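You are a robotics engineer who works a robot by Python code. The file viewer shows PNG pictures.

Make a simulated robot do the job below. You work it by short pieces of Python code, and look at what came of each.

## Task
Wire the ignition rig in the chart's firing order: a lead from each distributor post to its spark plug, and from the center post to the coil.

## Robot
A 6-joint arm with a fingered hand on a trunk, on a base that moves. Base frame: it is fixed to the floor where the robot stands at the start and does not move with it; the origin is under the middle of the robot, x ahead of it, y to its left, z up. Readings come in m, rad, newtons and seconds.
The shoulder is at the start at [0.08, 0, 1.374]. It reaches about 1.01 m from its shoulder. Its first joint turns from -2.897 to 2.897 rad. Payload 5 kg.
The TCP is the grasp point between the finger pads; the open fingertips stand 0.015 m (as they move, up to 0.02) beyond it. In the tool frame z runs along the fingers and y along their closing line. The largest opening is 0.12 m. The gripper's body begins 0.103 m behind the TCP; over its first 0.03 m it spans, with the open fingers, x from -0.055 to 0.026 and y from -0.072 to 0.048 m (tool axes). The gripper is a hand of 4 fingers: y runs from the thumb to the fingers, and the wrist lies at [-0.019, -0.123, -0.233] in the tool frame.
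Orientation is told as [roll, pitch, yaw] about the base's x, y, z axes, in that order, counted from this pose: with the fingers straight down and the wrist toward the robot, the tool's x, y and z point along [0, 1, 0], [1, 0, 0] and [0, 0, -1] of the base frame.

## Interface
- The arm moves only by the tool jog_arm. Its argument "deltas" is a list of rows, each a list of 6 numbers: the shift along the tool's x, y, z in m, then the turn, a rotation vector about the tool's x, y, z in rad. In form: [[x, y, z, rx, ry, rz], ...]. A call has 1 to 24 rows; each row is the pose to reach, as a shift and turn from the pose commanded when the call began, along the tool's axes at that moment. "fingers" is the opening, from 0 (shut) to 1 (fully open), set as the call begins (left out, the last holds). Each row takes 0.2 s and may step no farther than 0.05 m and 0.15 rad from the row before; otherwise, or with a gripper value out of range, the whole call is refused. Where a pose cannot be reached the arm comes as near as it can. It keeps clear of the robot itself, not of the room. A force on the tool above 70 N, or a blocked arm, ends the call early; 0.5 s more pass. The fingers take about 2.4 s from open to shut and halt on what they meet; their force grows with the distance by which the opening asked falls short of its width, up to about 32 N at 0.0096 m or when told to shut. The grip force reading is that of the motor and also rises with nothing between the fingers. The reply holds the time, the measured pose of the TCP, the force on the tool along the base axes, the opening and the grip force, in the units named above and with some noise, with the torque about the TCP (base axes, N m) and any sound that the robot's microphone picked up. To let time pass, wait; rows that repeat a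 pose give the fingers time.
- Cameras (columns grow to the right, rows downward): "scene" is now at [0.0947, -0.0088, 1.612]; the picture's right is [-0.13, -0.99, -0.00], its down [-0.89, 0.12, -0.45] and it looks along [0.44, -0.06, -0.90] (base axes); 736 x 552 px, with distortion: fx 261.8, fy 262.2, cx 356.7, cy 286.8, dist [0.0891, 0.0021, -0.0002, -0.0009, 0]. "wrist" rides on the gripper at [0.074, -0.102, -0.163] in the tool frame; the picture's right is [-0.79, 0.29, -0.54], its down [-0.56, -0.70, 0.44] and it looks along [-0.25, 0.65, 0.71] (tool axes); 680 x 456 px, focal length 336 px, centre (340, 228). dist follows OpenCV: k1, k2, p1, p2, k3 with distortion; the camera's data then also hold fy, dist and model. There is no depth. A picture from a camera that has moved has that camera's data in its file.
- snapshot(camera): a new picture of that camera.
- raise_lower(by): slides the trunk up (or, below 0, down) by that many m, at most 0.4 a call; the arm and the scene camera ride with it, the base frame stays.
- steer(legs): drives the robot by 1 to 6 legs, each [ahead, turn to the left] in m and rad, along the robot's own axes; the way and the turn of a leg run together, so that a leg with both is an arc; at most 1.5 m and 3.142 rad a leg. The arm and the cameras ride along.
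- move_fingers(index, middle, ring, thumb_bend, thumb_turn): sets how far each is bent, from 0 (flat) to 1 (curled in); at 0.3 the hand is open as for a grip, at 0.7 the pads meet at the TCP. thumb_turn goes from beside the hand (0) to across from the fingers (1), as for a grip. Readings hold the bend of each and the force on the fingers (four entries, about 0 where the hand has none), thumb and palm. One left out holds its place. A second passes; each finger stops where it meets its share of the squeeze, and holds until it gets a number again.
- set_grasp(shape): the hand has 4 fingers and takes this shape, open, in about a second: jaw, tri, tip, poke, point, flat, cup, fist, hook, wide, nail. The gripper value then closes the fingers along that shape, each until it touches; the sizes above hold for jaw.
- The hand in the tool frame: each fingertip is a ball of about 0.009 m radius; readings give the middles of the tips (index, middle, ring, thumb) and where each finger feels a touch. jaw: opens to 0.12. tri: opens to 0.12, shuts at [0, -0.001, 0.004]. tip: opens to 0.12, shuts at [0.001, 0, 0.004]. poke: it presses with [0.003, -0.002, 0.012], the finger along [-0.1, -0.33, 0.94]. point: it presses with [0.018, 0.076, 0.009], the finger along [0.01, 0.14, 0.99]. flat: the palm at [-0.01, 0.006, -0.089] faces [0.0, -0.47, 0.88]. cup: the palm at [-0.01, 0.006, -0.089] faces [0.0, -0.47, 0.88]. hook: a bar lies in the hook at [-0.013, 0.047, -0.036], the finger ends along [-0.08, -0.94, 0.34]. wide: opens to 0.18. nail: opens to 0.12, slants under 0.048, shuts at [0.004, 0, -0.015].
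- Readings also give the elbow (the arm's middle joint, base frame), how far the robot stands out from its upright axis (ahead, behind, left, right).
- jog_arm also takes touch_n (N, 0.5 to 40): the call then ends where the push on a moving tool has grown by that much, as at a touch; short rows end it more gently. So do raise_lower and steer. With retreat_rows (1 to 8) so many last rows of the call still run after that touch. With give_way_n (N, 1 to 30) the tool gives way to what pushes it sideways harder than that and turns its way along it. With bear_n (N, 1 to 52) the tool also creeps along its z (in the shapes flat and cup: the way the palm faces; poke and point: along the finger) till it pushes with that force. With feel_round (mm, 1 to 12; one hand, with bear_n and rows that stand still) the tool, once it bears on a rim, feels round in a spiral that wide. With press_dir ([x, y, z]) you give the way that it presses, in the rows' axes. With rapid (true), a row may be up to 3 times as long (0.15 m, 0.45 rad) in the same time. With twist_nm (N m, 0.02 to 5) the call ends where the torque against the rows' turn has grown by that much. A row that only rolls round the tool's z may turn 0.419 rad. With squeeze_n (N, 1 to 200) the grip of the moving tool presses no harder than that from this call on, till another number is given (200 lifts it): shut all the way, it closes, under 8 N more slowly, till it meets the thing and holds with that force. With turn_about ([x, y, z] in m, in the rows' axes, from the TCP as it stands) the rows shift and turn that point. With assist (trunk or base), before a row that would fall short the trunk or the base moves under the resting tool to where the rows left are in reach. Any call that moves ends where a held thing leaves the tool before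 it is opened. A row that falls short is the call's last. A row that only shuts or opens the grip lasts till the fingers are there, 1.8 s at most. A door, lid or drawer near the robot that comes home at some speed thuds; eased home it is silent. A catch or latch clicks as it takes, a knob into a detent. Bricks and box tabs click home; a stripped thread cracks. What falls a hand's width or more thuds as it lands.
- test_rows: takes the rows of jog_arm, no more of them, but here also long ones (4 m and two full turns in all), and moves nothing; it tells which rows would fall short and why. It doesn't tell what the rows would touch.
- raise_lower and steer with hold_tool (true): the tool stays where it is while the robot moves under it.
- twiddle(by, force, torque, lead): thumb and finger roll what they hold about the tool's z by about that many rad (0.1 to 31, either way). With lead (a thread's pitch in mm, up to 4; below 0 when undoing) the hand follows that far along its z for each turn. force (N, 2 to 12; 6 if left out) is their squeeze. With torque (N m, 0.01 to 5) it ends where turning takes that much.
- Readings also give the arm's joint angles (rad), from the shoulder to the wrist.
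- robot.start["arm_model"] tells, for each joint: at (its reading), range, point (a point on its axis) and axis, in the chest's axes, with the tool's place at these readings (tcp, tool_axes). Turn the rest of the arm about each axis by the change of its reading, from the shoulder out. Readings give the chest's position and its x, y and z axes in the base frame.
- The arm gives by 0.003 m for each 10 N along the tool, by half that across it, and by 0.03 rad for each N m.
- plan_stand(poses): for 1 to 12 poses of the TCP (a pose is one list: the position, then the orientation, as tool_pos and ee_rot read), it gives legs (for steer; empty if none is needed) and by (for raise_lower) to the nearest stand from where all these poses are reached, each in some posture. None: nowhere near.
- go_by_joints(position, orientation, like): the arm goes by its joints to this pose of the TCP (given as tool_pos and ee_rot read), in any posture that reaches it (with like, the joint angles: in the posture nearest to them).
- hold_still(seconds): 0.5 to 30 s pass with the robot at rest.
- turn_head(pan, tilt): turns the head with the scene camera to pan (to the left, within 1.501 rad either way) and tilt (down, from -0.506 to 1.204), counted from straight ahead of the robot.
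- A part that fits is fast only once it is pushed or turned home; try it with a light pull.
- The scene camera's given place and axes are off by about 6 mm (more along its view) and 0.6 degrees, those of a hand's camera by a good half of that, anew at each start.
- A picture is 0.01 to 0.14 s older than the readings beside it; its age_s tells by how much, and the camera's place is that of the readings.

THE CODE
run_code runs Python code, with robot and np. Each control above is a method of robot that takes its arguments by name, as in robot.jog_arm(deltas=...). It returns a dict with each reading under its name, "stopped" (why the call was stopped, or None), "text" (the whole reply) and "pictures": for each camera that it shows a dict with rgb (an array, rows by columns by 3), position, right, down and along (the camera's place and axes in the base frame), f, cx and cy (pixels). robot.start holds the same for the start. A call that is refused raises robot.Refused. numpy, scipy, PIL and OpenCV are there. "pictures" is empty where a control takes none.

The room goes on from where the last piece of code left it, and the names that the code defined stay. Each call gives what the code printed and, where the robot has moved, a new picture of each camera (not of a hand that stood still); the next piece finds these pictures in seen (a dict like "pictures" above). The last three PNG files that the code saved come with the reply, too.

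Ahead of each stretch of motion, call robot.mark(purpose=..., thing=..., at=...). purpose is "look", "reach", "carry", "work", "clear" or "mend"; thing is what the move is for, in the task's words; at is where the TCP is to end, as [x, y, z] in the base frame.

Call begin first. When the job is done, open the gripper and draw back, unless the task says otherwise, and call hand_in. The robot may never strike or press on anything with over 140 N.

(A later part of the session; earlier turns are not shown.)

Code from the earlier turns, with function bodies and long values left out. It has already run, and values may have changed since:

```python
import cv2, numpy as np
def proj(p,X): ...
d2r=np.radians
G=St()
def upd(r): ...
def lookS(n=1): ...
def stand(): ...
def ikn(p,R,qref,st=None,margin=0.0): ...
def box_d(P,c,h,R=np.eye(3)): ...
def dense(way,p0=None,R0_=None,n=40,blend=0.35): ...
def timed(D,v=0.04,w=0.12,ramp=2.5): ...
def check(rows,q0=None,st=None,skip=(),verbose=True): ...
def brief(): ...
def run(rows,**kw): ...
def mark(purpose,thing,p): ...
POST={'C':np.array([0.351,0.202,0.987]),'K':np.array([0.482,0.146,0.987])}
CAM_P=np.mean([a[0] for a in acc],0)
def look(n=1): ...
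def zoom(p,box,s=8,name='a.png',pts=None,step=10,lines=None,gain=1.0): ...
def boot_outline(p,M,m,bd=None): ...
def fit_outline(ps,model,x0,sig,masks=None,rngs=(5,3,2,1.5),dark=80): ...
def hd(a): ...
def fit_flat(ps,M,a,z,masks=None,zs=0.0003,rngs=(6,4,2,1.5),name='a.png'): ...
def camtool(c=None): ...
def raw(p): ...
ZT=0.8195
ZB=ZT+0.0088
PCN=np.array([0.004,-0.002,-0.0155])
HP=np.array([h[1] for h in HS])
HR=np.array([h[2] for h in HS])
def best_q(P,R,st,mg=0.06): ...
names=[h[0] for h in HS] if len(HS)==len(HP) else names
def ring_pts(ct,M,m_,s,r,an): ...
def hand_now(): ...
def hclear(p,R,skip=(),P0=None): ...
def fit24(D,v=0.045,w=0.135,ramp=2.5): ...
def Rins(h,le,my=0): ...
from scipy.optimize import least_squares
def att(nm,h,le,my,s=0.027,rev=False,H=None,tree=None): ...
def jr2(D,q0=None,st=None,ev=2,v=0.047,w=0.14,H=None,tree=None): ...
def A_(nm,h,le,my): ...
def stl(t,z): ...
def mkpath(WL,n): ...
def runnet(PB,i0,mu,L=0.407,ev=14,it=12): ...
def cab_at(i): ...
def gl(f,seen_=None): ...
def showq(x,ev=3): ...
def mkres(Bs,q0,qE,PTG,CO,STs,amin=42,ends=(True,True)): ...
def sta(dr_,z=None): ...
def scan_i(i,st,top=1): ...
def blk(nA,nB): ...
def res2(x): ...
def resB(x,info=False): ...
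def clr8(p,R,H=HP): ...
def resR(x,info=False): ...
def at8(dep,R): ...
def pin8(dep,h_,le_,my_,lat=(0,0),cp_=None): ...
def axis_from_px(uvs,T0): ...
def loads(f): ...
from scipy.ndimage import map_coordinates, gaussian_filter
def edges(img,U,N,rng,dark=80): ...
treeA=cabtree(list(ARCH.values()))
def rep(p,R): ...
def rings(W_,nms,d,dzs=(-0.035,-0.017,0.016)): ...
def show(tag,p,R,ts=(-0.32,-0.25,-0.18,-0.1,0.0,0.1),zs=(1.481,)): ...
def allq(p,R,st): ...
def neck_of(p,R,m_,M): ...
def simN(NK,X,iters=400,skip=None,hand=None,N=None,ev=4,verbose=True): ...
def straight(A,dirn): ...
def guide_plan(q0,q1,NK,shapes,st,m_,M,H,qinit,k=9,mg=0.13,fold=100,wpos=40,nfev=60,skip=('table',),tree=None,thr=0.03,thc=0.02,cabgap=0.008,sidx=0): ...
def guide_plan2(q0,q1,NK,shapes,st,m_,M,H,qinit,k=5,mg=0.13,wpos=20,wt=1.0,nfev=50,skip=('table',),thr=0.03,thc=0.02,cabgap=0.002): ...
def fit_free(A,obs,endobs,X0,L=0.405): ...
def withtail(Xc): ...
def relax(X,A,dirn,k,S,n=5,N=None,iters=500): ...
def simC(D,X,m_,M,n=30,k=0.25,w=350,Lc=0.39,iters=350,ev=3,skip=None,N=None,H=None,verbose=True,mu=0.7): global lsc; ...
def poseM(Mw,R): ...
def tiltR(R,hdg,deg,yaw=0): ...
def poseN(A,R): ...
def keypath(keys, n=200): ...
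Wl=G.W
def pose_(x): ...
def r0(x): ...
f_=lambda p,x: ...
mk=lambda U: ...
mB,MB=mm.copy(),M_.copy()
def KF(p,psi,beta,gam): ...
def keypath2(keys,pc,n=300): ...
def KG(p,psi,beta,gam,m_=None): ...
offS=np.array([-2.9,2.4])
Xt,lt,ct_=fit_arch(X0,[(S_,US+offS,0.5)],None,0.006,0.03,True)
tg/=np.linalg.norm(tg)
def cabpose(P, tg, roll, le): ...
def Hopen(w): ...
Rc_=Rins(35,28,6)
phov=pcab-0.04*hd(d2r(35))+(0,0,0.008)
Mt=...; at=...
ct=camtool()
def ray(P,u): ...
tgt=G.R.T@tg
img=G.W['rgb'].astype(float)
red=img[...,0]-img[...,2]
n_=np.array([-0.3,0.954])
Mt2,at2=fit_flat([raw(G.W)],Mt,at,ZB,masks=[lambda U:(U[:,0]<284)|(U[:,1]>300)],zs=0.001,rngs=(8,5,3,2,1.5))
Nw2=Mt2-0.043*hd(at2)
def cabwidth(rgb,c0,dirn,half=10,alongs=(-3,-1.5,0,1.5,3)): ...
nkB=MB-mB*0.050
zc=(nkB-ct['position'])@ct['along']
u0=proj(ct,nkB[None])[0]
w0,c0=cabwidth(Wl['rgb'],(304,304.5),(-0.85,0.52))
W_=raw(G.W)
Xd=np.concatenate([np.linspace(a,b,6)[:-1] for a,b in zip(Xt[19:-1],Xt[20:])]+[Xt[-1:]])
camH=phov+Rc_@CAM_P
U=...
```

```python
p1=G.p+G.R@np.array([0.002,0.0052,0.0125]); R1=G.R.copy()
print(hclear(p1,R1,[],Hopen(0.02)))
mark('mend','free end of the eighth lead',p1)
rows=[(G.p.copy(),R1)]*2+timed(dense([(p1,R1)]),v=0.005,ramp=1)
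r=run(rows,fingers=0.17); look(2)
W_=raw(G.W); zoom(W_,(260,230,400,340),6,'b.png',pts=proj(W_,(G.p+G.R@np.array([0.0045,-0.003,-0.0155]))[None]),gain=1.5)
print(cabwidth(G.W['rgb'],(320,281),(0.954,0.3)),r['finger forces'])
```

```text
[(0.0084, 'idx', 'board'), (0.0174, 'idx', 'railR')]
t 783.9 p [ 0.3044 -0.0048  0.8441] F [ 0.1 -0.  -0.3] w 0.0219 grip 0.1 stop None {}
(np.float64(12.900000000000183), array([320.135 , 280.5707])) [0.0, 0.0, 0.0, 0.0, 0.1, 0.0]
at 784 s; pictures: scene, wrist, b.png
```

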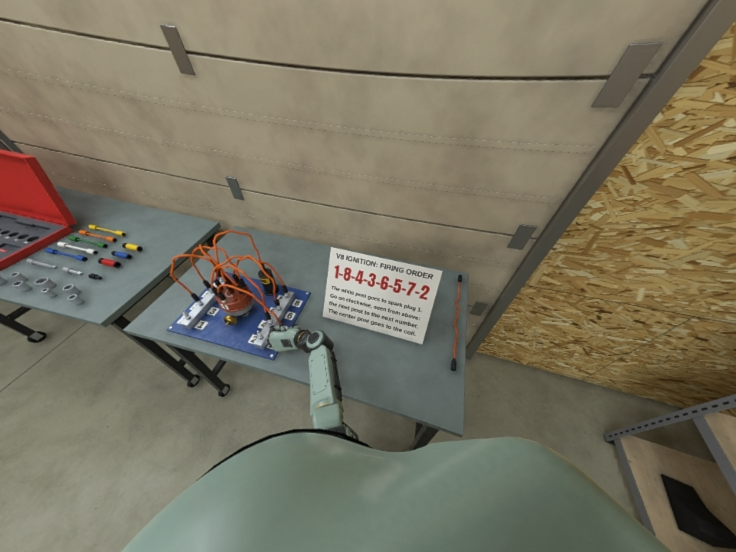

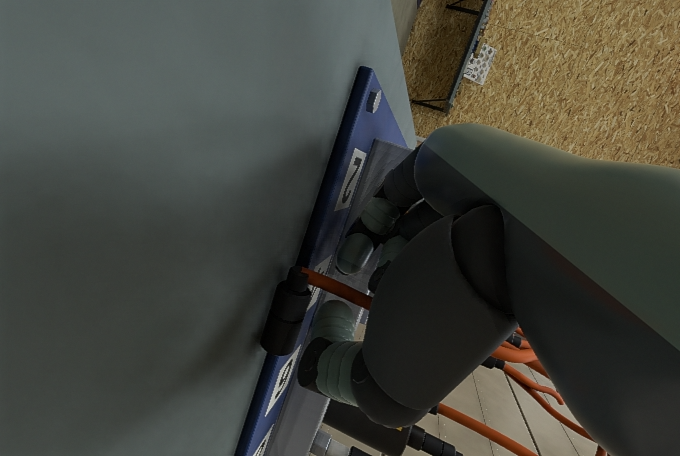

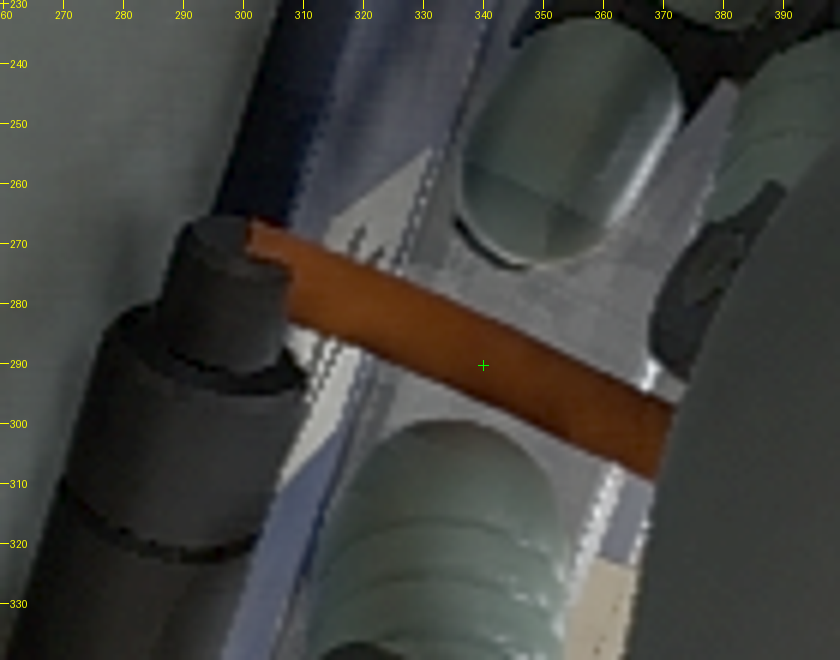

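```python
r=run([(G.p,G.R)]*4,fingers=0.0,squeeze_n=20); print(r['finger forces'],G.tips[[0,3]])
look(3); W_=raw(G.W); zoom(W_,(260,230,400,340),6,'a.png',gain=2.0)
```

```text
t 786.0 p [ 0.3046 -0.0049  0.8439] F [0.7 0.1 0.3] w 0.0001 grip 20.0 stop None {}
[0.1, 0.1, 0.0, 0.1, 0.1, 0.0] [[ 0.0054  0.0022 -0.0163]
 [ 0.0028 -0.0094 -0.0172]]
at 788 s; pictures: scene, wrist, a.png
```

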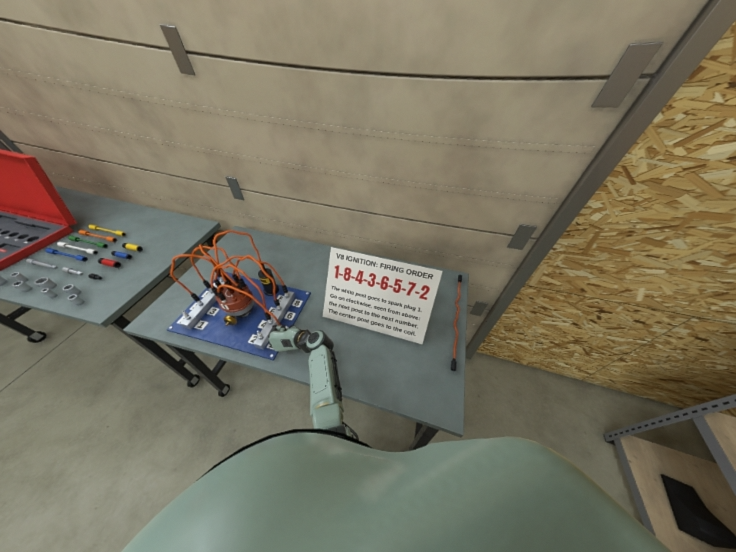

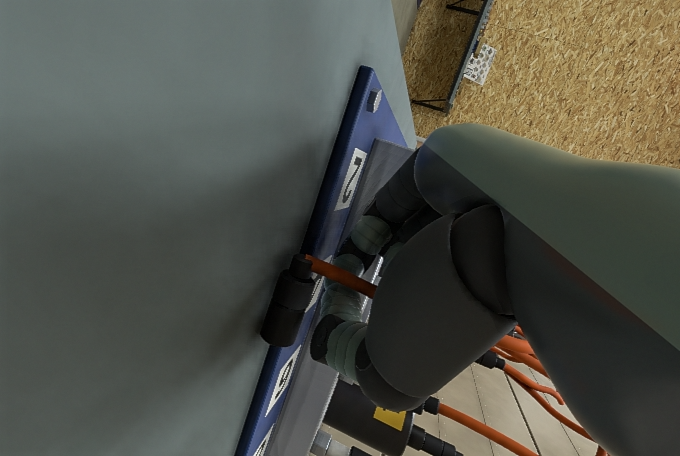

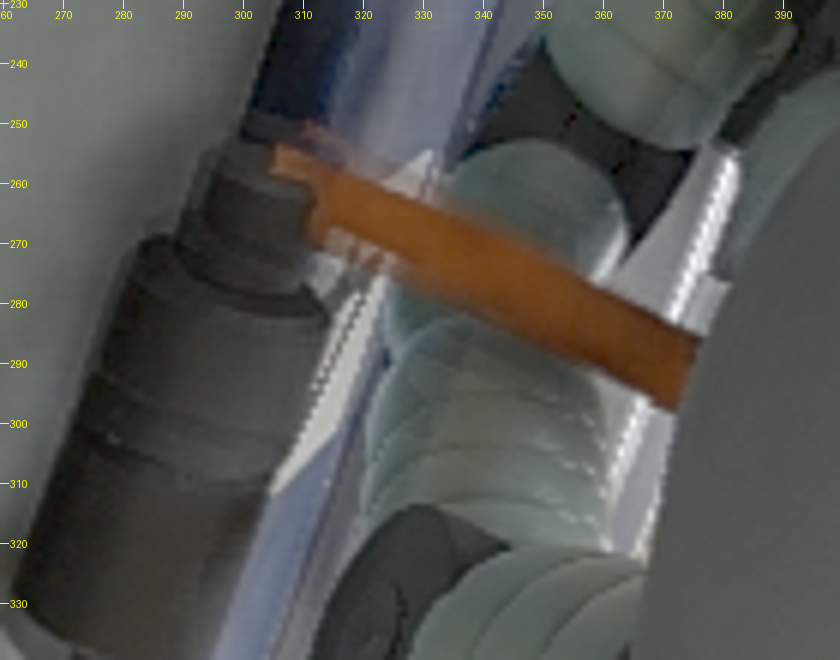

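```python
look(1); Hn=hand_now(); pc0=G.p+G.R@PCN; print(pc0,G.tips[[0,3]])
def KS(p,h,le,my): return (np.array(p,float),Rins(h,le,my))
KSW=[(pc0,G.R.copy()),KS((0.262,-0.03,0.868),35,29,5),KS((0.175,-0.03,0.882),34,31,3),KS((0.10,0.035,0.888),30,31,0),KS((0.058,0.125,0.888),24,29,-2),KS((0.052,0.21,0.888),18,26,-3)]
DSW=keypath2(KSW,PCN)
cc=jr2(DSW,H=Hn,tree=treeA,v=0.02,w=0.1,ev=2)
pe,Re=DSW[-1]
q=cc['q']
for t in np.linspace(-0.32,-0.04,8):
    st=stl(t,1.481); q=ikn(pe,Re,q,st); q2=best_q(pe-(0,0,0.085),Re,st,0.0)
    print(round(t,2),q.round(2),None if q2 is None else q2.round(2))
for h,le in ((10,20),(18,22),(18,12),(0,20)):
    p,R,b,cb=att('P1',h,le,-3,0.027,False,HP,treeA); print(h,le,b,[None if best_q(p,R,stl(t,1.481),0.0) is None else best_q(p,R,stl(t,1.481),0.0).round(2) for t in (-0.12,-0.07)])
```

```text
[ 0.2947 -0.0147  0.8499] [[ 0.0054  0.0022 -0.0163]
 [ 0.0028 -0.0094 -0.0172]]
rows 24 clear (0.011, 'idx', 'board', 0) joint margin 0.12 max step 0.24 end q [-0.42  0.3   1.08 -1.18 -0.38  0.03]
0 [ 0.292 -0.016  0.852] [ 0.44  0.24  1.13  1.13 -0.82 -2.76] r 12 idx c 59 ring
2 [ 0.268 -0.029  0.866] [ 0.45  0.16  1.28  1.08 -0.86 -2.67] r 27 idx c 78 ring
4 [ 0.231 -0.03   0.875] [ 0.4   0.07  1.42  1.02 -0.85 -2.55] r 36 idx c 106 ring
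6 [ 0.193 -0.03   0.88 ] [ 0.35 -0.01  1.54  0.97 -0.81 -2.44] r 42 idx c 135 thumb
8 [ 0.155 -0.024  0.884] [ 0.26 -0.08  1.62  0.91 -0.73 -2.33] r 54 thumb c 161 thumb
10 [0.126 0.001 0.887] [ 0.14 -0.1   1.64  0.8  -0.61 -2.15] r 71 thumb c 178 thumb
12 [0.102 0.032 0.888] [ 0.01 -0.09  1.63  0.62 -0.49 -1.92] r 90 thumb c 194 thumb
14 [0.081 0.064 0.888] [-0.12 -0.06  1.58  0.34 -0.38 -1.59] r 108 thumb c 211 thumb
16 [0.064 0.1   0.888] [-0.23  0.    1.51 -0.07 -0.33 -1.14] r 123 thumb c 228 thumb
18 [0.056 0.138 0.888] [-0.31  0.09  1.39 -0.5  -0.32 -0.69] r 130 thumb c 243 thumb
20 [0.053 0.177 0.888] [-0.38  0.19  1.24 -0.89 -0.34 -0.28] r 133 thumb c 259 thumb
22 [0.052 0.206 0.888] [-0.41  0.28  1.1  -1.15 -0.37  0.  ] r 134 thumb c 272 thumb
23 [0.052 0.21  0.888] [-0.42  0.3   1.08 -1.18 -0.38  0.03] r 134 thumb c 273 ring
min: rigid 12 cable 59
-0.32 [-0.43  0.29  1.09 -1.18 -0.38  0.04] [-0.43  0.47  0.5  -2.16 -0.43  1.09]
-0.28 [-0.47  0.18  1.23 -1.12 -0.43 -0.02] [-0.47  0.31  0.79 -1.88 -0.41  0.8 ]
-0.24 [-0.51  0.09  1.35 -1.11 -0.49 -0.03] [-0.51  0.19  0.96 -1.71 -0.44  0.64]
-0.2 [-0.57  0.    1.46 -1.12 -0.54 -0.01] [-0.57  0.09  1.09 -1.62 -0.48  0.56]
-0.16 [-0.63 -0.08  1.55 -1.14 -0.6   0.03] [-0.63 -0.    1.2  -1.56 -0.54  0.52]
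-0.12 [-0.71 -0.16  1.62 -1.18 -0.67  0.08] [-0.71 -0.08  1.28 -1.53 -0.61  0.51]
Traceback (most recent call last):
  File "code522", line 10, in <module>
    print(round(t,2),q.round(2),None if q2 is None else q2.round(2))
                     ^^^^^^^
AttributeError: 'NoneType' object has no attribute 'round'
at 790 s; pictures: none, as the robot has not moved
```

```python
KSW=[(pc0,G.R.copy()),KS((0.262,-0.03,0.868),35,29,5),KS((0.175,-0.032,0.882),34,31,3),KS((0.10,0.03,0.888),31,31,0),KS((0.062,0.10,0.888),24,29,-2),KS((0.056,0.16,0.888),17,26,-3)]
DSW=keypath2(KSW,PCN)
rows=fit24(DSW,v=0.018,w=0.1,ramp=2.5); cc=check(rows,skip=('table',))
mark('carry','free end of the eighth lead, out to where it hangs free',rows[-1][0])
r=run(rows); print(r['finger forces'])
look(2); lookS(2)
zoom(G.S,(130,250,330,420),5,'b.png',gain=1.15)
```

```text
rows 23 clear (0.011, 'idx', 'board', 0) joint margin 0.11 max step 0.30 end q [-0.39  0.16  1.26 -1.06 -0.39 -0.1 ]
t 795.4 p [0.0684 0.1652 0.8821] F [-0.3 -0.9  0.5] w 0.0001 grip 19.8 stop None {}
[0.0, 0.0, 0.0, 0.1, 0.1, 0.0]
at 796 s; pictures: scene, wrist, b.png
```

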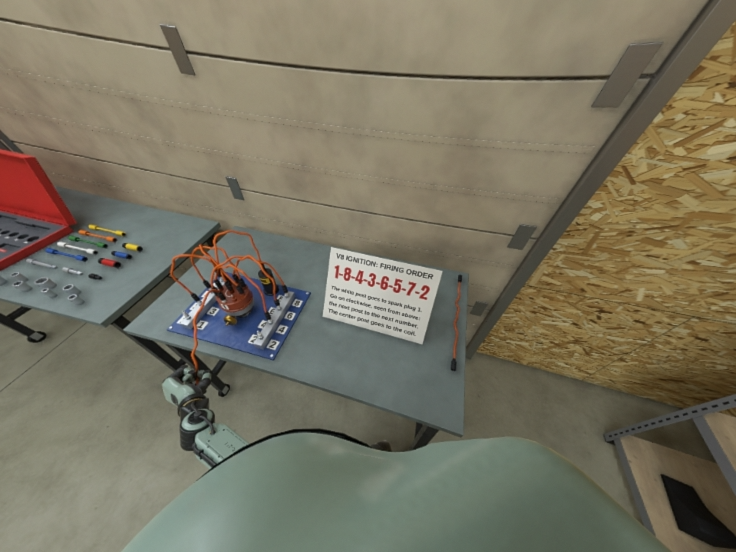

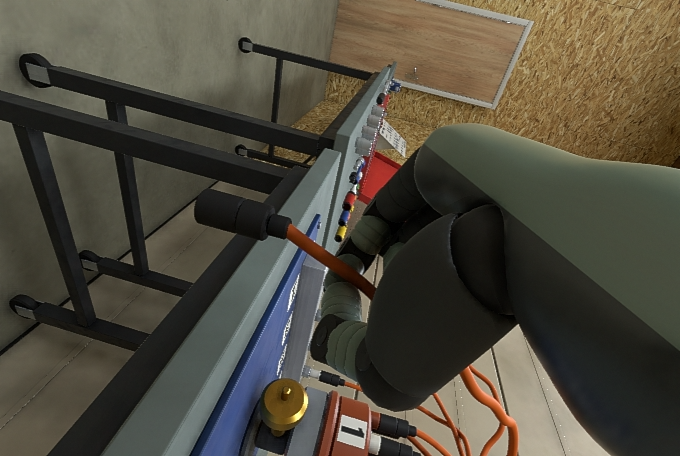

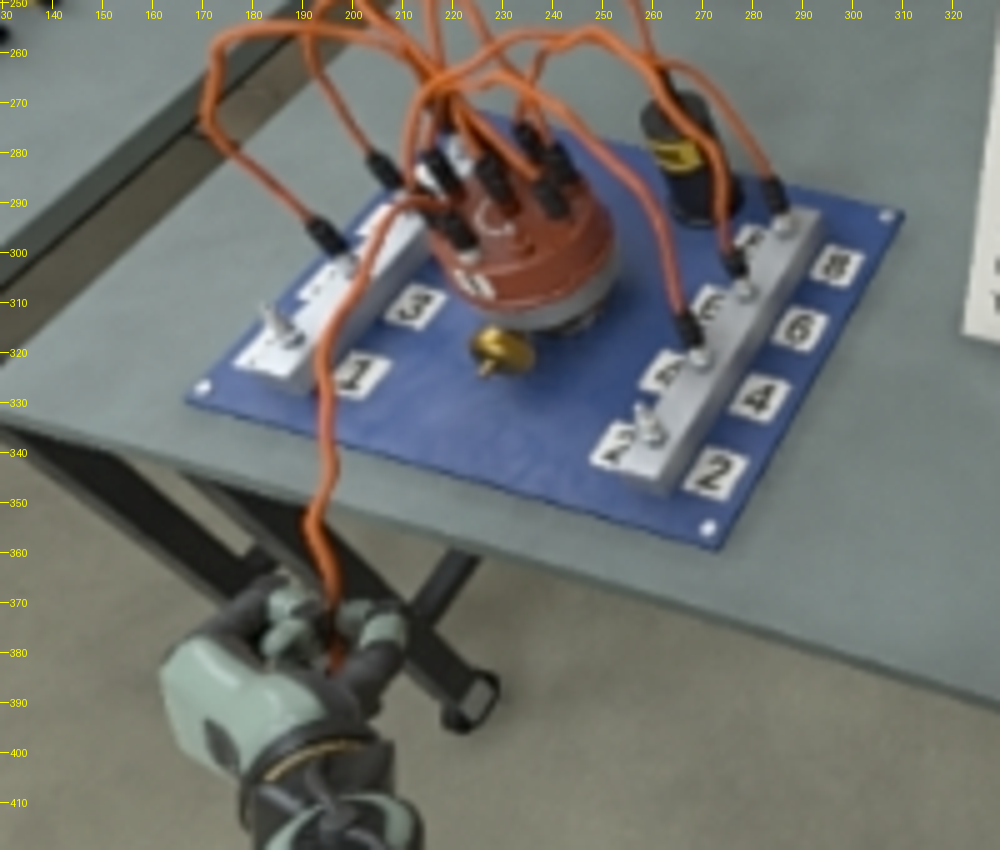

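```python
def fit_hang(P,um,un,L0,mk=None,name='a.png',dark=85,rngs=(5,3,2,1.5),x0=None):
    # free boot: mouth (3) and two tilts from plumb, in the table frame
    def pose_(x): 
        m_=np.array([x[3],x[4],-1.0]); return np.array(x[:3]),m_/np.linalg.norm(m_)
    if x0 is None:
        M0=P['position']+L0*ray(P,um)
        def r0(x):
            M_,m_=pose_(x); return np.r_[proj(P,M_[None])[0]-um,proj(P,(M_-m_*0.043)[None])[0]-un,x[3]*10,x[4]*10]
        x0=least_squares(r0,np.r_[M0,0,0],x_scale=[.01,.01,.01,.1,.1]).x
    f_=lambda p,x: boot_outline(p,*pose_(x))
    xs,sd,dat,q_=fit_outline([P],f_,x0,[0.01,0.01,0.01,0.08,0.08],[mk] if mk else None,rngs,dark)
    M_,m_=pose_(xs); print('mouth',M_.round(4),'dir',m_.round(3),'sd',sd.round(4),q_)
    if name:
        a_=np.linspace(-3.15,3.15,50); cU=proj(P,(M_-m_*0.02)[None])[0]
        zoom(P,(cU[0]-65,cU[1]-40,cU[0]+65,cU[1]+40),7,name,pts=f_(P,xs)[0][dat[0][2]],lines=[proj(P,ring_pts(P,M_,m_,s,r_,a_)) for s,r_ in ((0,0.00885),(0.0198,0.00885),(0.033,0.00885),(0.043,0.0054))],gain=2.0)
    return M_,m_,xs
look(3); W_=raw(G.W)
Mh_,mh_,xh_=fit_hang(W_,np.array((201,206)),np.array((287,228)),0.18)
print('neck',(Mh_-0.043*mh_).round(4),'pinch',(G.p+G.R@PCN).round(4), 'tool',(G.R.T@(Mh_-0.0275*mh_-G.p)).round(4))
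```

```text
mouth [0.0232 0.1519 0.8119] dir [ 0.011  0.003 -1.   ] sd [0.0003 0.0005 0.0002 0.0223 0.0306] (42, 0.23)
neck [0.0227 0.1518 0.8549] pinch [0.0569 0.1585 0.8873] tool [ 0.0623 -0.0015 -0.0253]
at 796 s; pictures: a.png
```

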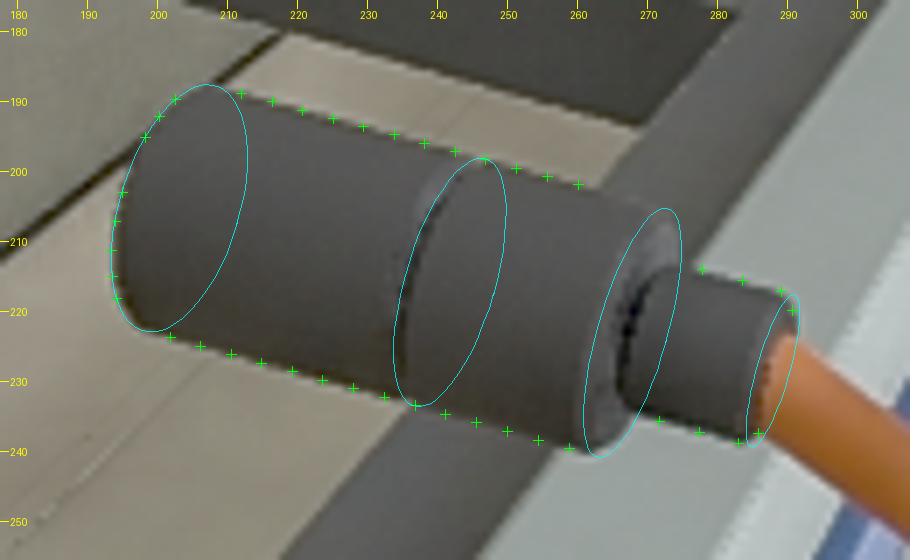

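```python
p1=G.p+np.array([0.028,0.0,-0.012])
mark('reach','hanging boot of the eighth lead',p1+(0,0,-0.06))
r=run(timed(dense([(p1,G.R)]),v=0.008,ramp=1.5),fingers=0.22)
look(1); W1=G.W; look(1); W_=raw(G.W)
lookS(1); zoom(G.S,(130,250,330,420),5,'b.png',gain=1.15)
print(np.abs(W1['rgb'].astype(int)-G.W['rgb'].astype(int))[150:330,150:340].mean())
```

```text
t 797.7 p [0.0966 0.1655 0.8705] F [-0.6 -0.1  0.3] w 0.0254 grip 0.0 stop None {}
4.152358674463938
at 800 s; pictures: scene, wrist, b.png
```

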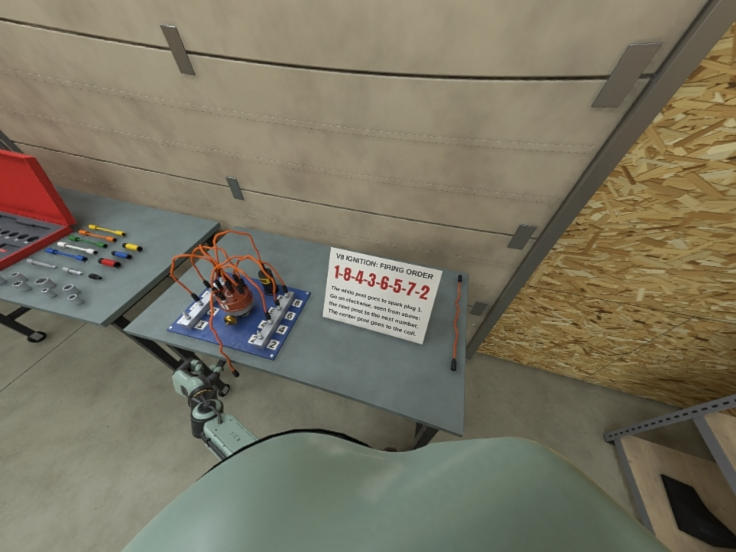

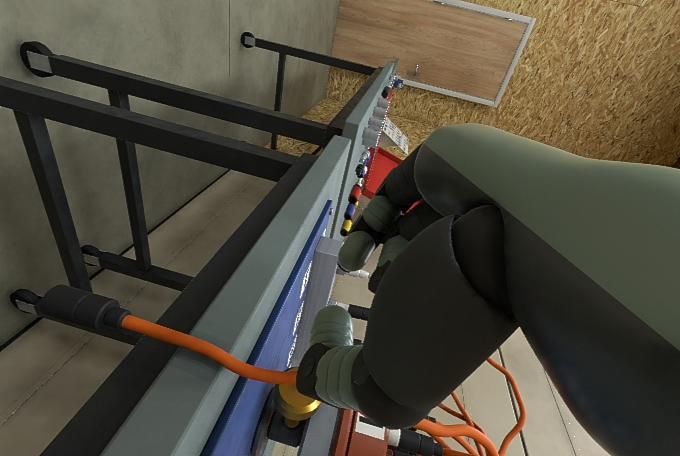

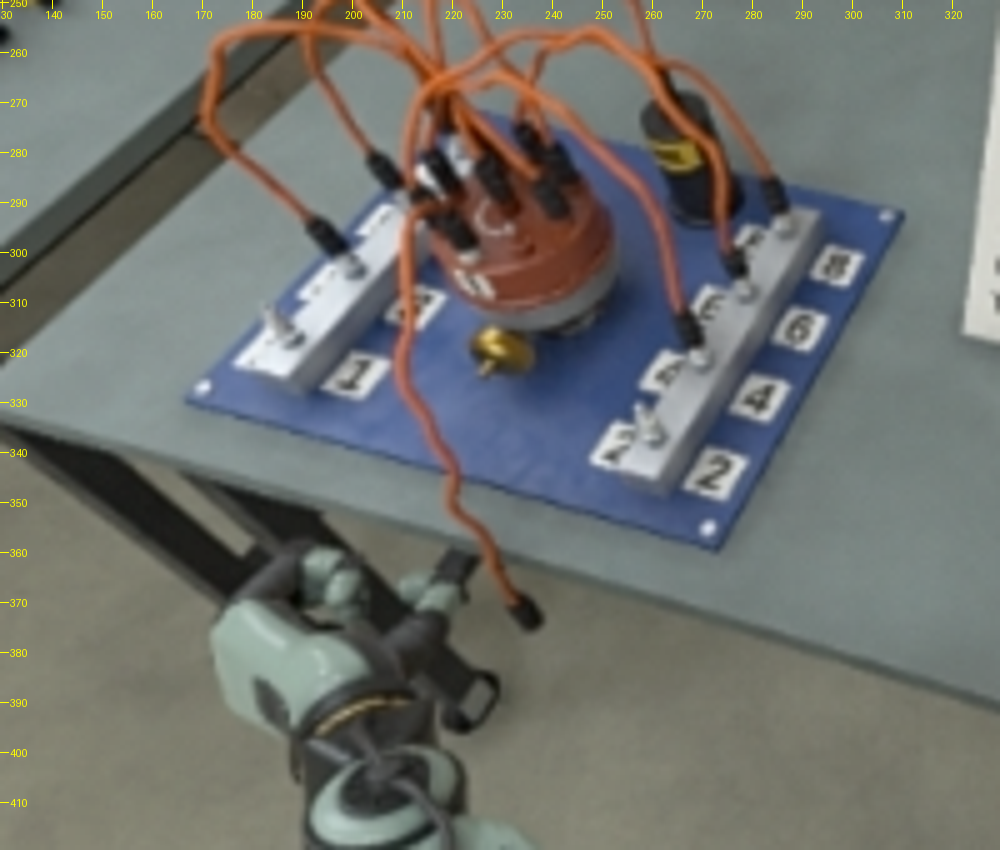

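```python
look(1); Wa=raw(G.W); look(2); W_=raw(G.W); lookS(2); S_=G.S
print(np.abs(Wa['rgb'].astype(int)-W_['rgb'].astype(int))[270:350,30:140].mean())
Mh_,mh_,xh_=fit_hang(W_,np.array((43,302)),np.array((125,320)),0.18,dark=75,rngs=(7,5,3,2,1.5))
print('neck',(Mh_-0.043*mh_).round(4),proj(S_,np.array([Mh_,Mh_-0.043*mh_]))-offS)
zoom(S_,(195,330,265,390),12,'b.png',gain=1.15,pts=proj(S_,np.array([Mh_,Mh_-0.043*mh_]))-offS,lines=[proj(S_,np.array([(0.145,0.0,ZT),(0.145,0.1,ZT),(0.145,0.2,ZT),(0.145,0.3,ZT)]))-offS])
zoom(W_,(0,120,380,456),3,'c.png',lines=[proj(W_,np.array([(0.145,v_,ZT+dz) for v_ in np.arange(0.1,0.58,0.02)])) for dz in (0,-0.025)])
```

```text
3.5397348484848483
mouth [0.1158 0.1243 0.7221] dir [ 0.006 -0.004 -1.   ] sd [0.0007 0.0004 0.0008 0.0204 0.0145] (21, 0.25)
neck [0.1155 0.1244 0.7651] [[235.8709 379.0328]
 [231.779  374.5021]]
at 800 s; pictures: a.png, b.png, c.png
```

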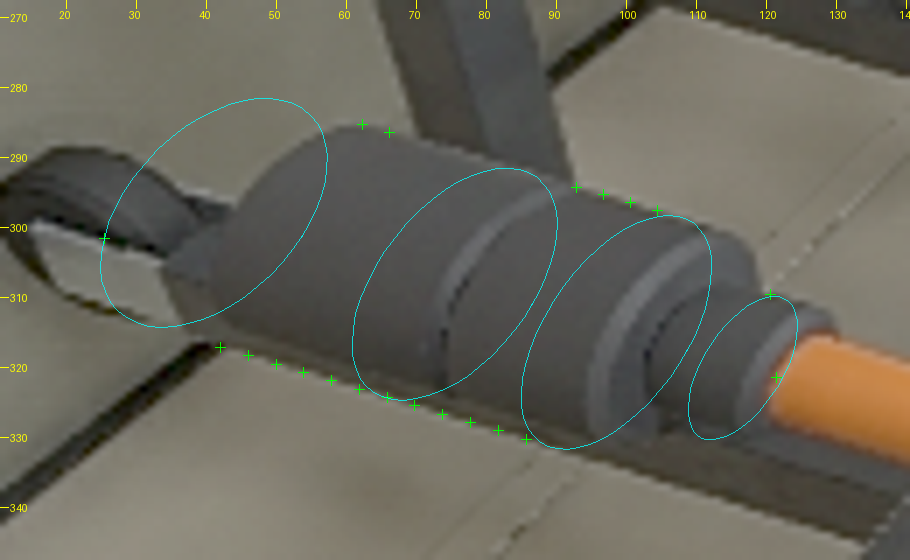

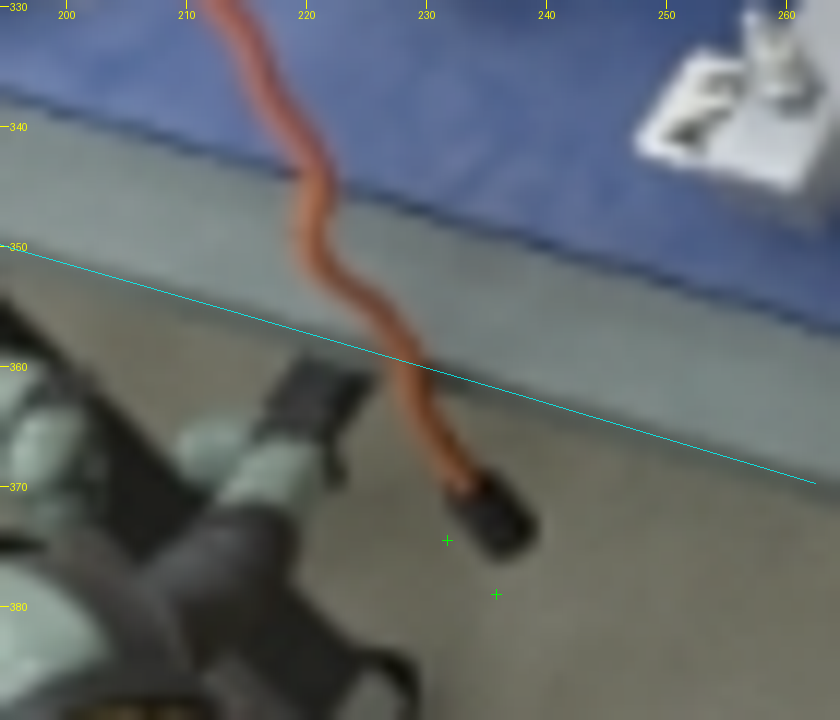

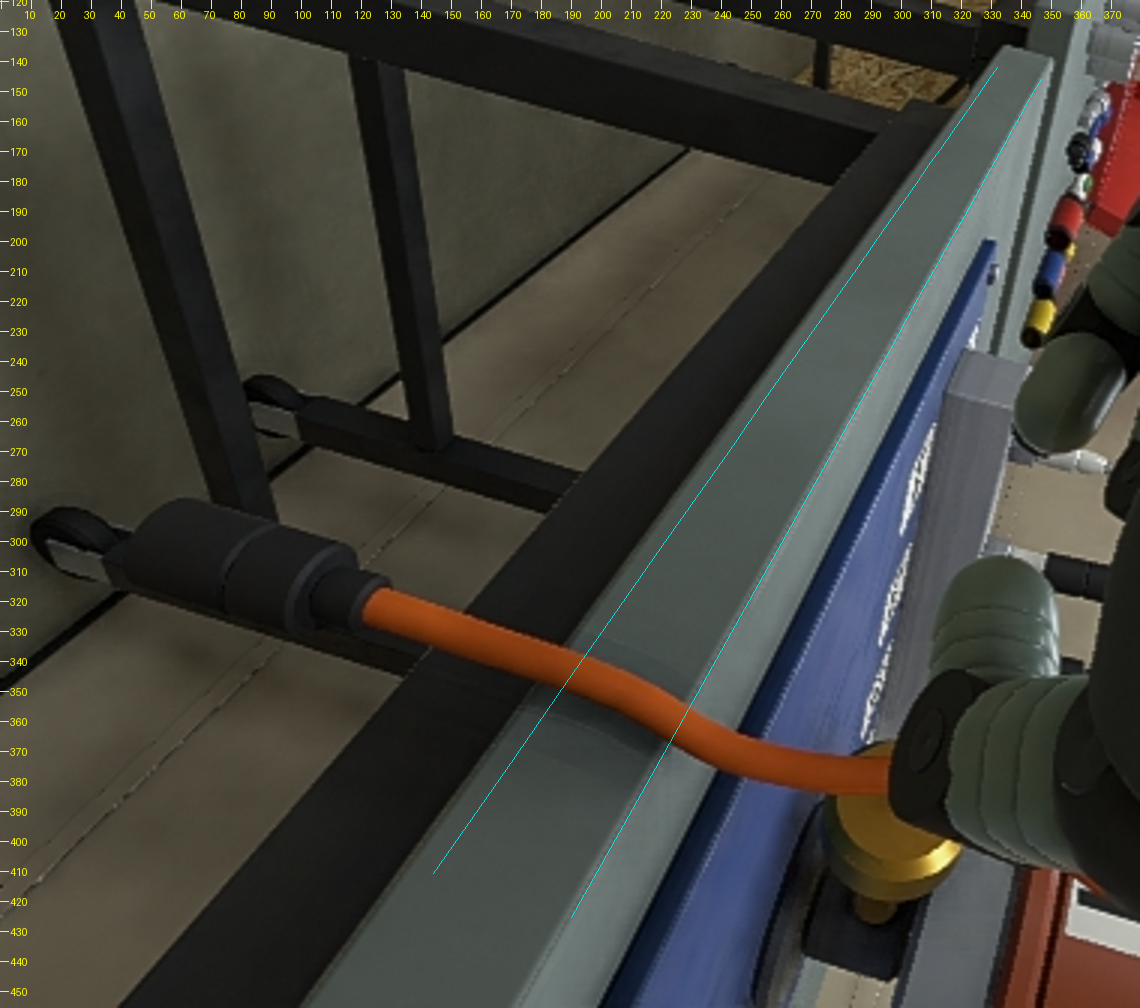

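```python
def tri(obs):
    A=np.zeros((3,3)); b=np.zeros(3)
    x0=np.array([0.12,0.12,0.77])
    return least_squares(lambda x:np.concatenate([(proj(P,x[None])[0]-np.array(u))/s for P,u,s in obs]),x0,x_scale=0.01)
s_=tri([(W_,(123.5,319.7),1.0),(S_,np.array((233,370))+offS,0.7)]); Nh=s_.x; print(Nh,s_.fun.round(1))
print(proj(W_,np.array([Nh-(0,0,0.043),Nh-(0,0,0.010)])), 'diam px',0.0177*335.6/((Nh-(0,0,0.02)-W_['position'])@W_['along']))
Pp=Nh-(0,0,0.0155)
for h in (10,20,30):
  for le in (14,22):
    s='h %d le %d '%(h,le); R=Rins(h,le,-3)
    for t,z in ((-0.2,1.481),(-0.16,1.481),(-0.12,1.481),(-0.2,1.42),(-0.16,1.42)):
        q=best_q(Pp-R@PCN,R,stl(t,z),0.0); q1=best_q(*A_('P1',h-5,le,-3),stl(t,z),0.0)
        s+=' | '+('-' if q is None else '%.2f %.2f %.2f %.2f'%tuple(q[1:5]))+' / '+('-' if q1 is None else '%.2f %.2f'%(q1[2],q1[4]))
    print(s)
for t in (-0.2,-0.16,-0.12): print(t,best_q(G.p,G.R,stl(t,1.481),-0.2))
```

```text
[0.1341 0.1376 0.7555] [-0.1  0.1 -0.4 -0.1]
[[ 56.6064 299.3522]
 [107.7648 314.9662]] diam px 29.80049819505329
h 10 le 14  | 0.25 0.43 -2.40 -0.85 / - | 0.10 0.67 -2.27 -0.82 / 0.56 -0.62 | -0.00 0.80 -2.17 -0.84 / 0.85 -0.62 | 0.03 1.01 -2.08 -0.63 / 0.69 -0.56 | -0.06 1.11 -2.01 -0.67 / 0.95 -0.58
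h 10 le 22  | 0.13 0.75 -2.20 -0.60 / - | 0.02 0.89 -2.10 -0.62 / 0.75 -0.53 | -0.07 1.00 -2.01 -0.66 / 0.98 -0.56 | -0.01 1.15 -1.80 -0.49 / 0.82 -0.52 | -0.10 1.25 -1.75 -0.53 / 1.05 -0.58
h 20 le 14  | 0.16 0.59 -2.75 -0.70 / - | 0.03 0.76 -2.65 -0.67 / 0.76 -0.38 | -0.07 0.87 -2.55 -0.68 / 0.98 -0.38 | -0.02 1.07 -2.51 -0.43 / 0.86 -0.32 | -0.12 1.17 -2.41 -0.45 / 1.07 -0.35
h 20 le 22  | 0.07 0.83 -2.66 -0.44 / 0.59 -0.29 | -0.03 0.96 -2.55 -0.44 / 0.89 -0.30 | -0.13 1.05 -2.44 -0.46 / 1.09 -0.34 | -0.05 1.20 -2.20 -0.25 / 0.95 -0.33 | -0.15 1.29 -2.11 -0.28 / 1.15 -0.39
h 30 le 14  | - / - | - / 0.85 -0.17 | - / 1.05 -0.14 | - / 0.94 -0.08 | - / 1.14 -0.12
h 30 le 22  | - / 0.70 -0.07 | - / 0.96 -0.08 | - / 1.14 -0.14 | -0.07 1.22 2.58 -0.18 / 1.01 -0.20 | -0.17 1.31 2.70 -0.17 / 1.21 -0.27
-0.2 [-0.4668 -0.1017  1.5281 -1.1079 -0.4448 -0.0343]
-0.16 [-0.5283 -0.1868  1.6079 -1.1587 -0.4978  0.0328]
-0.12 [-0.6062 -0.2671  1.6752 -1.2164 -0.5643  0.1137]
at 800 s; pictures: none, as the robot has not moved
```

```python
mark('reach','hanging boot of the eighth lead',Pp)
r=upd(robot.steer(legs=[[0.15,0]],hold_tool=True)); brief(); print(r['text'][:200])
stQ=stand(); print(np.round(stQ,4),G.q.round(2))
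look(2); lookS(2); W_=raw(G.W); S_=G.S
zoom(S_,(130,280,330,450),5,'b.png',gain=1.15,pts=proj(S_,np.array([Nh,POST['P1'],POST['P2'],POST['D7']])))
zoom(W_,(0,220,300,420),3,'c.png',pts=proj(W_,np.array([Nh])),gain=1.6)
```

```text
t 803.9 p [0.0967 0.1656 0.8696] F [0.2 0.1 0.1] w 0.0258 grip 0.1 stop None {}
t: 803.9
tool_pos: [0.0582, 0.1827, 0.8696]
ee_rot: [-1.114, -0.05, 2.069]
wrist_force: [0.2, 0.1, 0.1]
ft_torque: [-0.01, 0.0, 0.0]
gripper_width: 0.0258
grasp_force: 0.1
shape: nail
bend: [0.71, 0.9
[-0.1464 -0.3777  0.9502  1.482 ] [-0.49 -0.16  1.58 -1.14 -0.47  0.01]
at 804 s; pictures: scene, wrist, b.png, c.png
```

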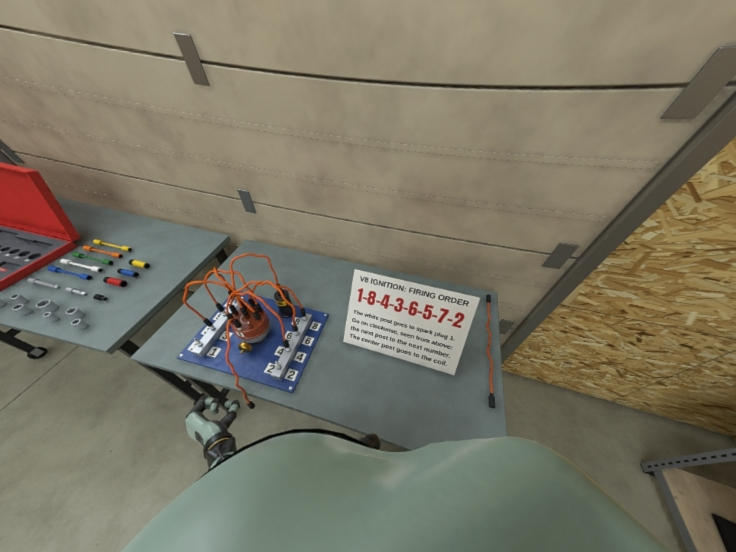

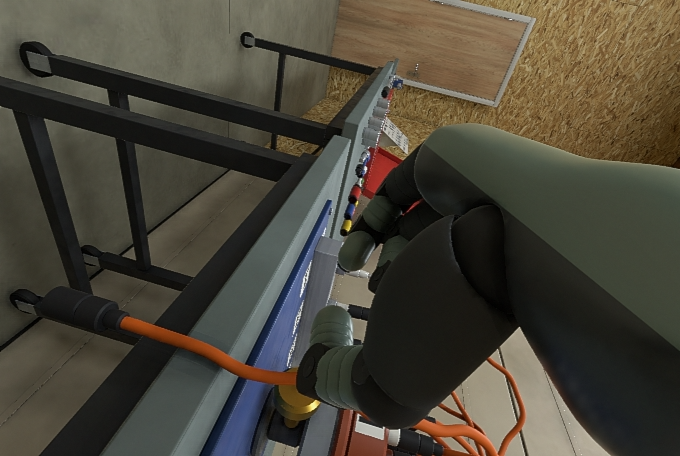

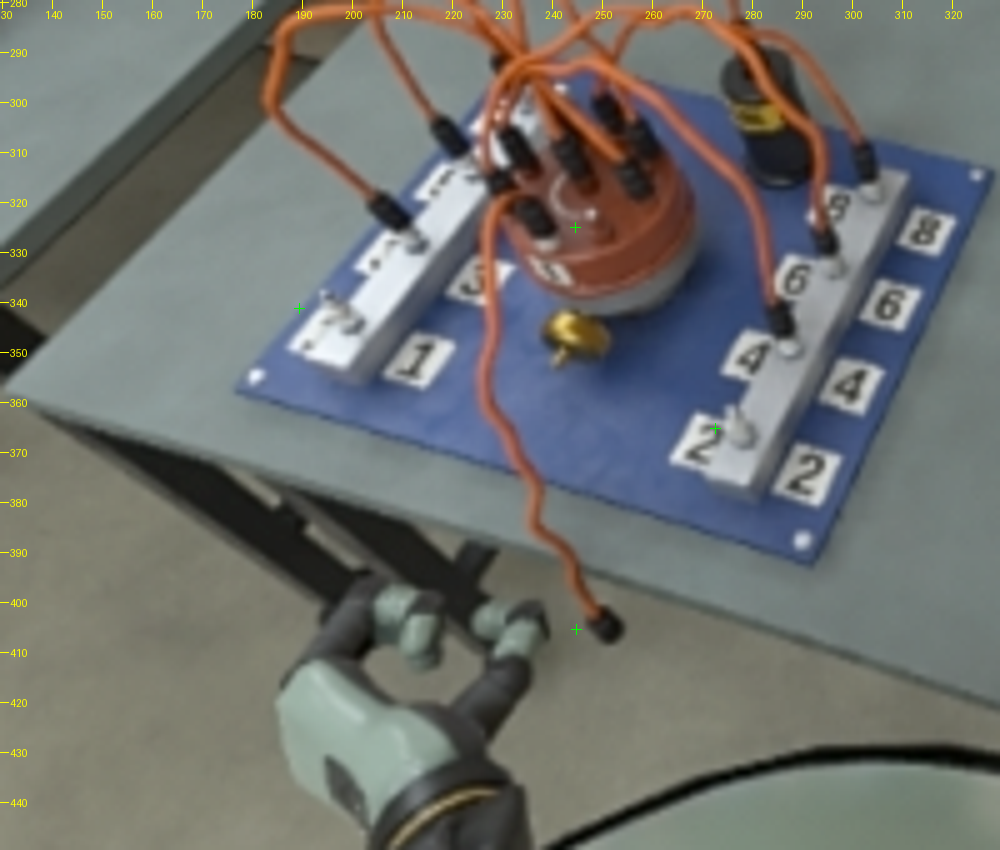

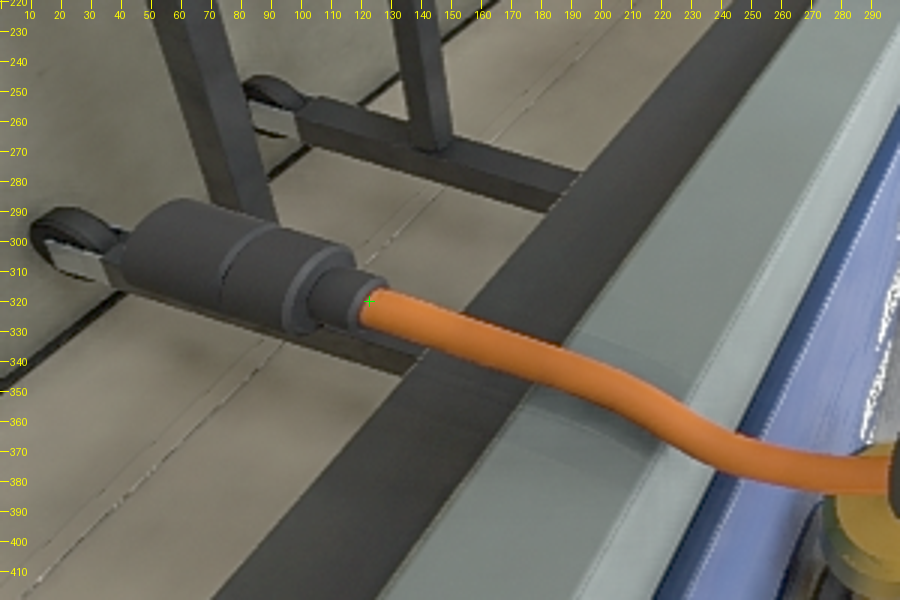

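```python
def tabclear(p,R,H):
    P=p+H@R.T
    d1=box_d(P,(0.145+0.35,0,0.805),(0.35,0.7,0.0145))-HR; d2=box_d(P,(0.168+0.02,0,0.765),(0.02,0.7,0.027))-HR
    return 'top %.0f %s apron %.0f %s'%(d1.min()*1e3,names[d1.argmin()],d2.min()*1e3,names[d2.argmin()])
Hn=hand_now()
Rg=Rins(12,20,-3)
print(tabclear(Pp-Rg@PCN,Rg,Hn))
ph=Pp-0.032*hd(d2r(12))+(0,0,0.003)
D_=keypath2([(G.p+G.R@PCN,G.R),((0.078,0.14,0.80),Rins(14,23,-3)),(ph,Rg)] if False else [(G.p+G.R@PCN,G.R),(np.array((0.078,0.138,0.80)),Rins(14,23,-3)),(ph,Rg)],PCN,150)
rows=timed(D_,v=0.016,ramp=2.5)
for p,R in rows[::2]: print((p+R@PCN).round(3),tabclear(p,R,Hn))
cc=check(rows,skip=('table',))
if cc and cc['mj']>0.03:
    r=run(rows); look(3); W_=raw(G.W)
    zoom(W_,(240,230,400,380),6,'a.png',gain=2.0,pts=proj(W_,np.array([Nh,Nh-(0,0,0.043)])))
```

```text
top 22 ring apron 20 thumb
[0.083 0.159 0.872] top 67 thumb apron 103 thumb
[0.08  0.151 0.85 ] top 57 thumb apron 91 thumb
[0.078 0.143 0.822] top 52 thumb apron 80 thumb
[0.079 0.137 0.792] top 52 thumb apron 75 thumb
[0.089 0.133 0.765] top 48 thumb apron 65 thumb
[0.101 0.131 0.745] top 50 thumb apron 53 thumb
rows 12 clear (0.092, 'thumb', 'board', 3) joint margin 0.06 max step 0.12 end q [-0.5   0.01  0.89 -2.11 -0.67  1.07]
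t 806.7 p [0.1174 0.1352 0.7412] F [-0.  -0.2  0.2] w 0.0258 grip 0.0 stop None {}
at 807 s; pictures: scene, wrist, a.png
```

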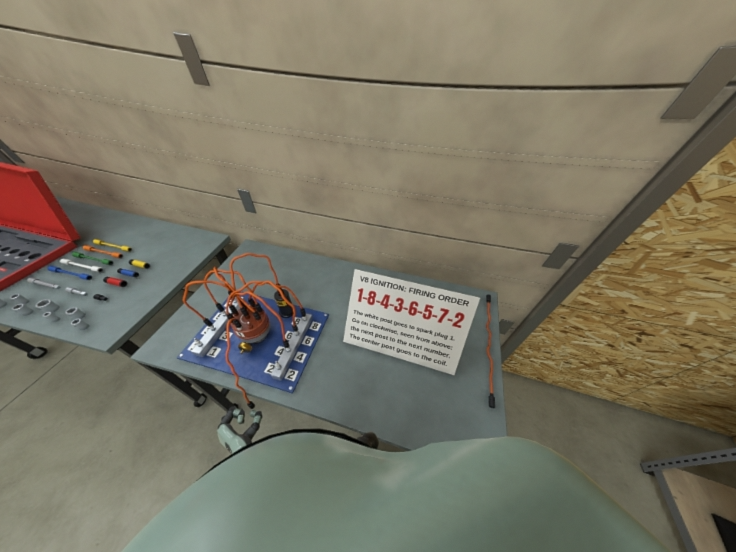

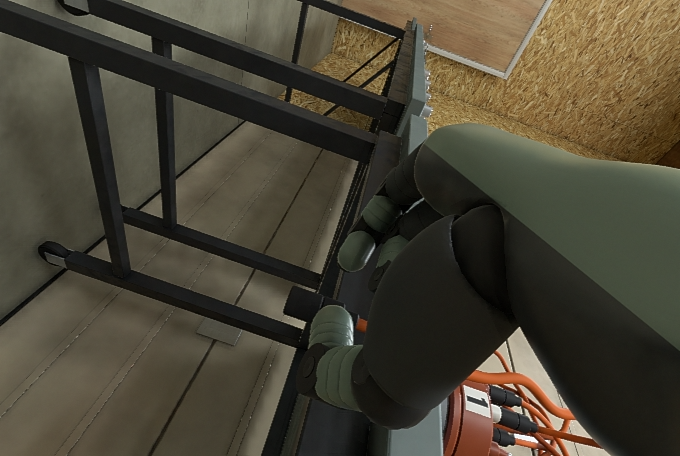

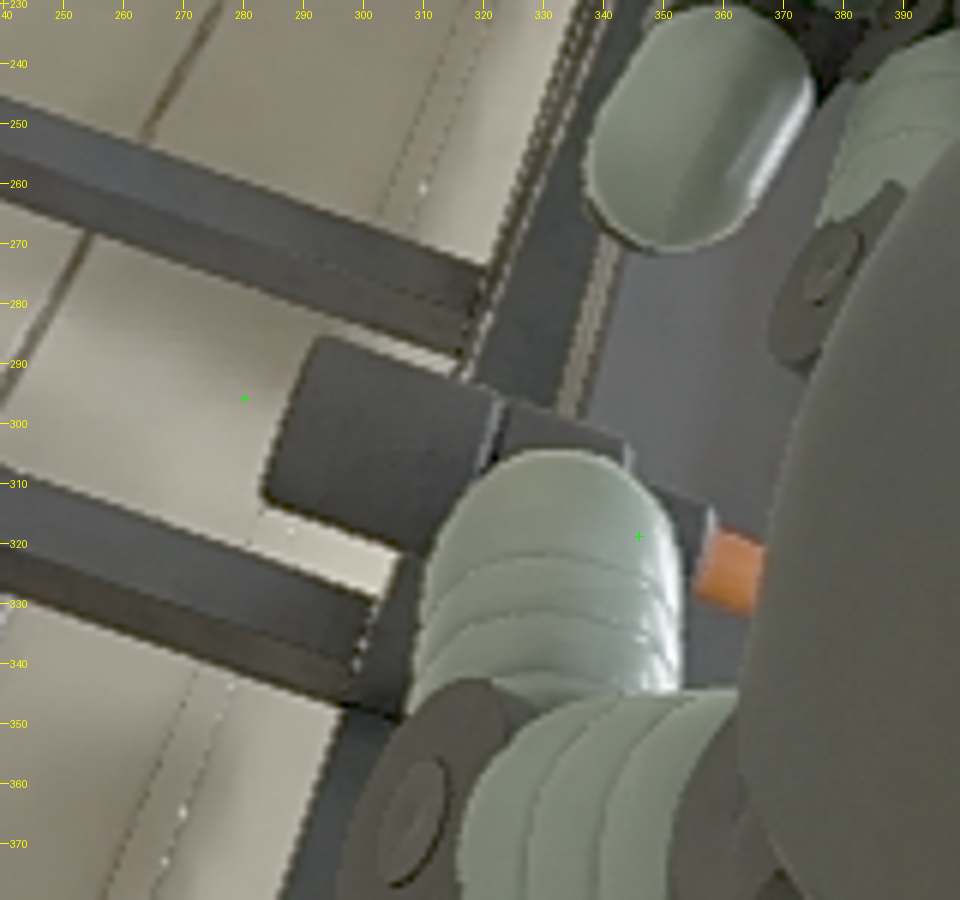

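```python
s_=least_squares(lambda x:np.r_[proj(Wa,x[None])[0]-(123.5,319.7),proj(W_,x[None])[0]-(356.3,322.3),proj(W_,(x-(0,0,0.043))[None])[0]-(288.3,299.3)],Nh,x_scale=0.01); print(s_.x,s_.fun.round(1))
Mh_,mh_,xh_=fit_hang(W_,None,None,None,mk=lambda U:(U[:,0]<316)&~((U[:,0]>304)&(U[:,1]>312)),dark=60,x0=np.r_[s_.x-(0,0,0.043),0,0],rngs=(3,2,1.5))
for nm,Pq in (('tri',s_.x-(0,0,0.0155)),('fit',Mh_-0.0275*mh_)): print(nm,Pq.round(4),(G.R.T@(Pq-G.p)).round(4))
lookS(3); S_=G.S
zoom(S_,(222,385,277,435),16,'b.png',gain=1.3,pts=proj(S_,np.r_[G.p+G.tips[[0,3]]@G.R.T,[s_.x,s_.x-(0,0,0.02)]]))
```

```text
[0.1267 0.1323 0.7609] [-0.1  1.1  0.3 -0.2 -0.1 -1. ]
mouth [0.1286 0.1332 0.7177] dir [ 0.019  0.01  -1.   ] sd [0.0013 0.001  0.0004 0.0401 0.0318] (21, 0.09)
tri [0.1267 0.1323 0.7454] [-0.0055 -0.0052  0.0066]
fit [0.128  0.1329 0.7452] [-0.0057 -0.0048  0.008 ]
at 807 s; pictures: a.png, b.png
```

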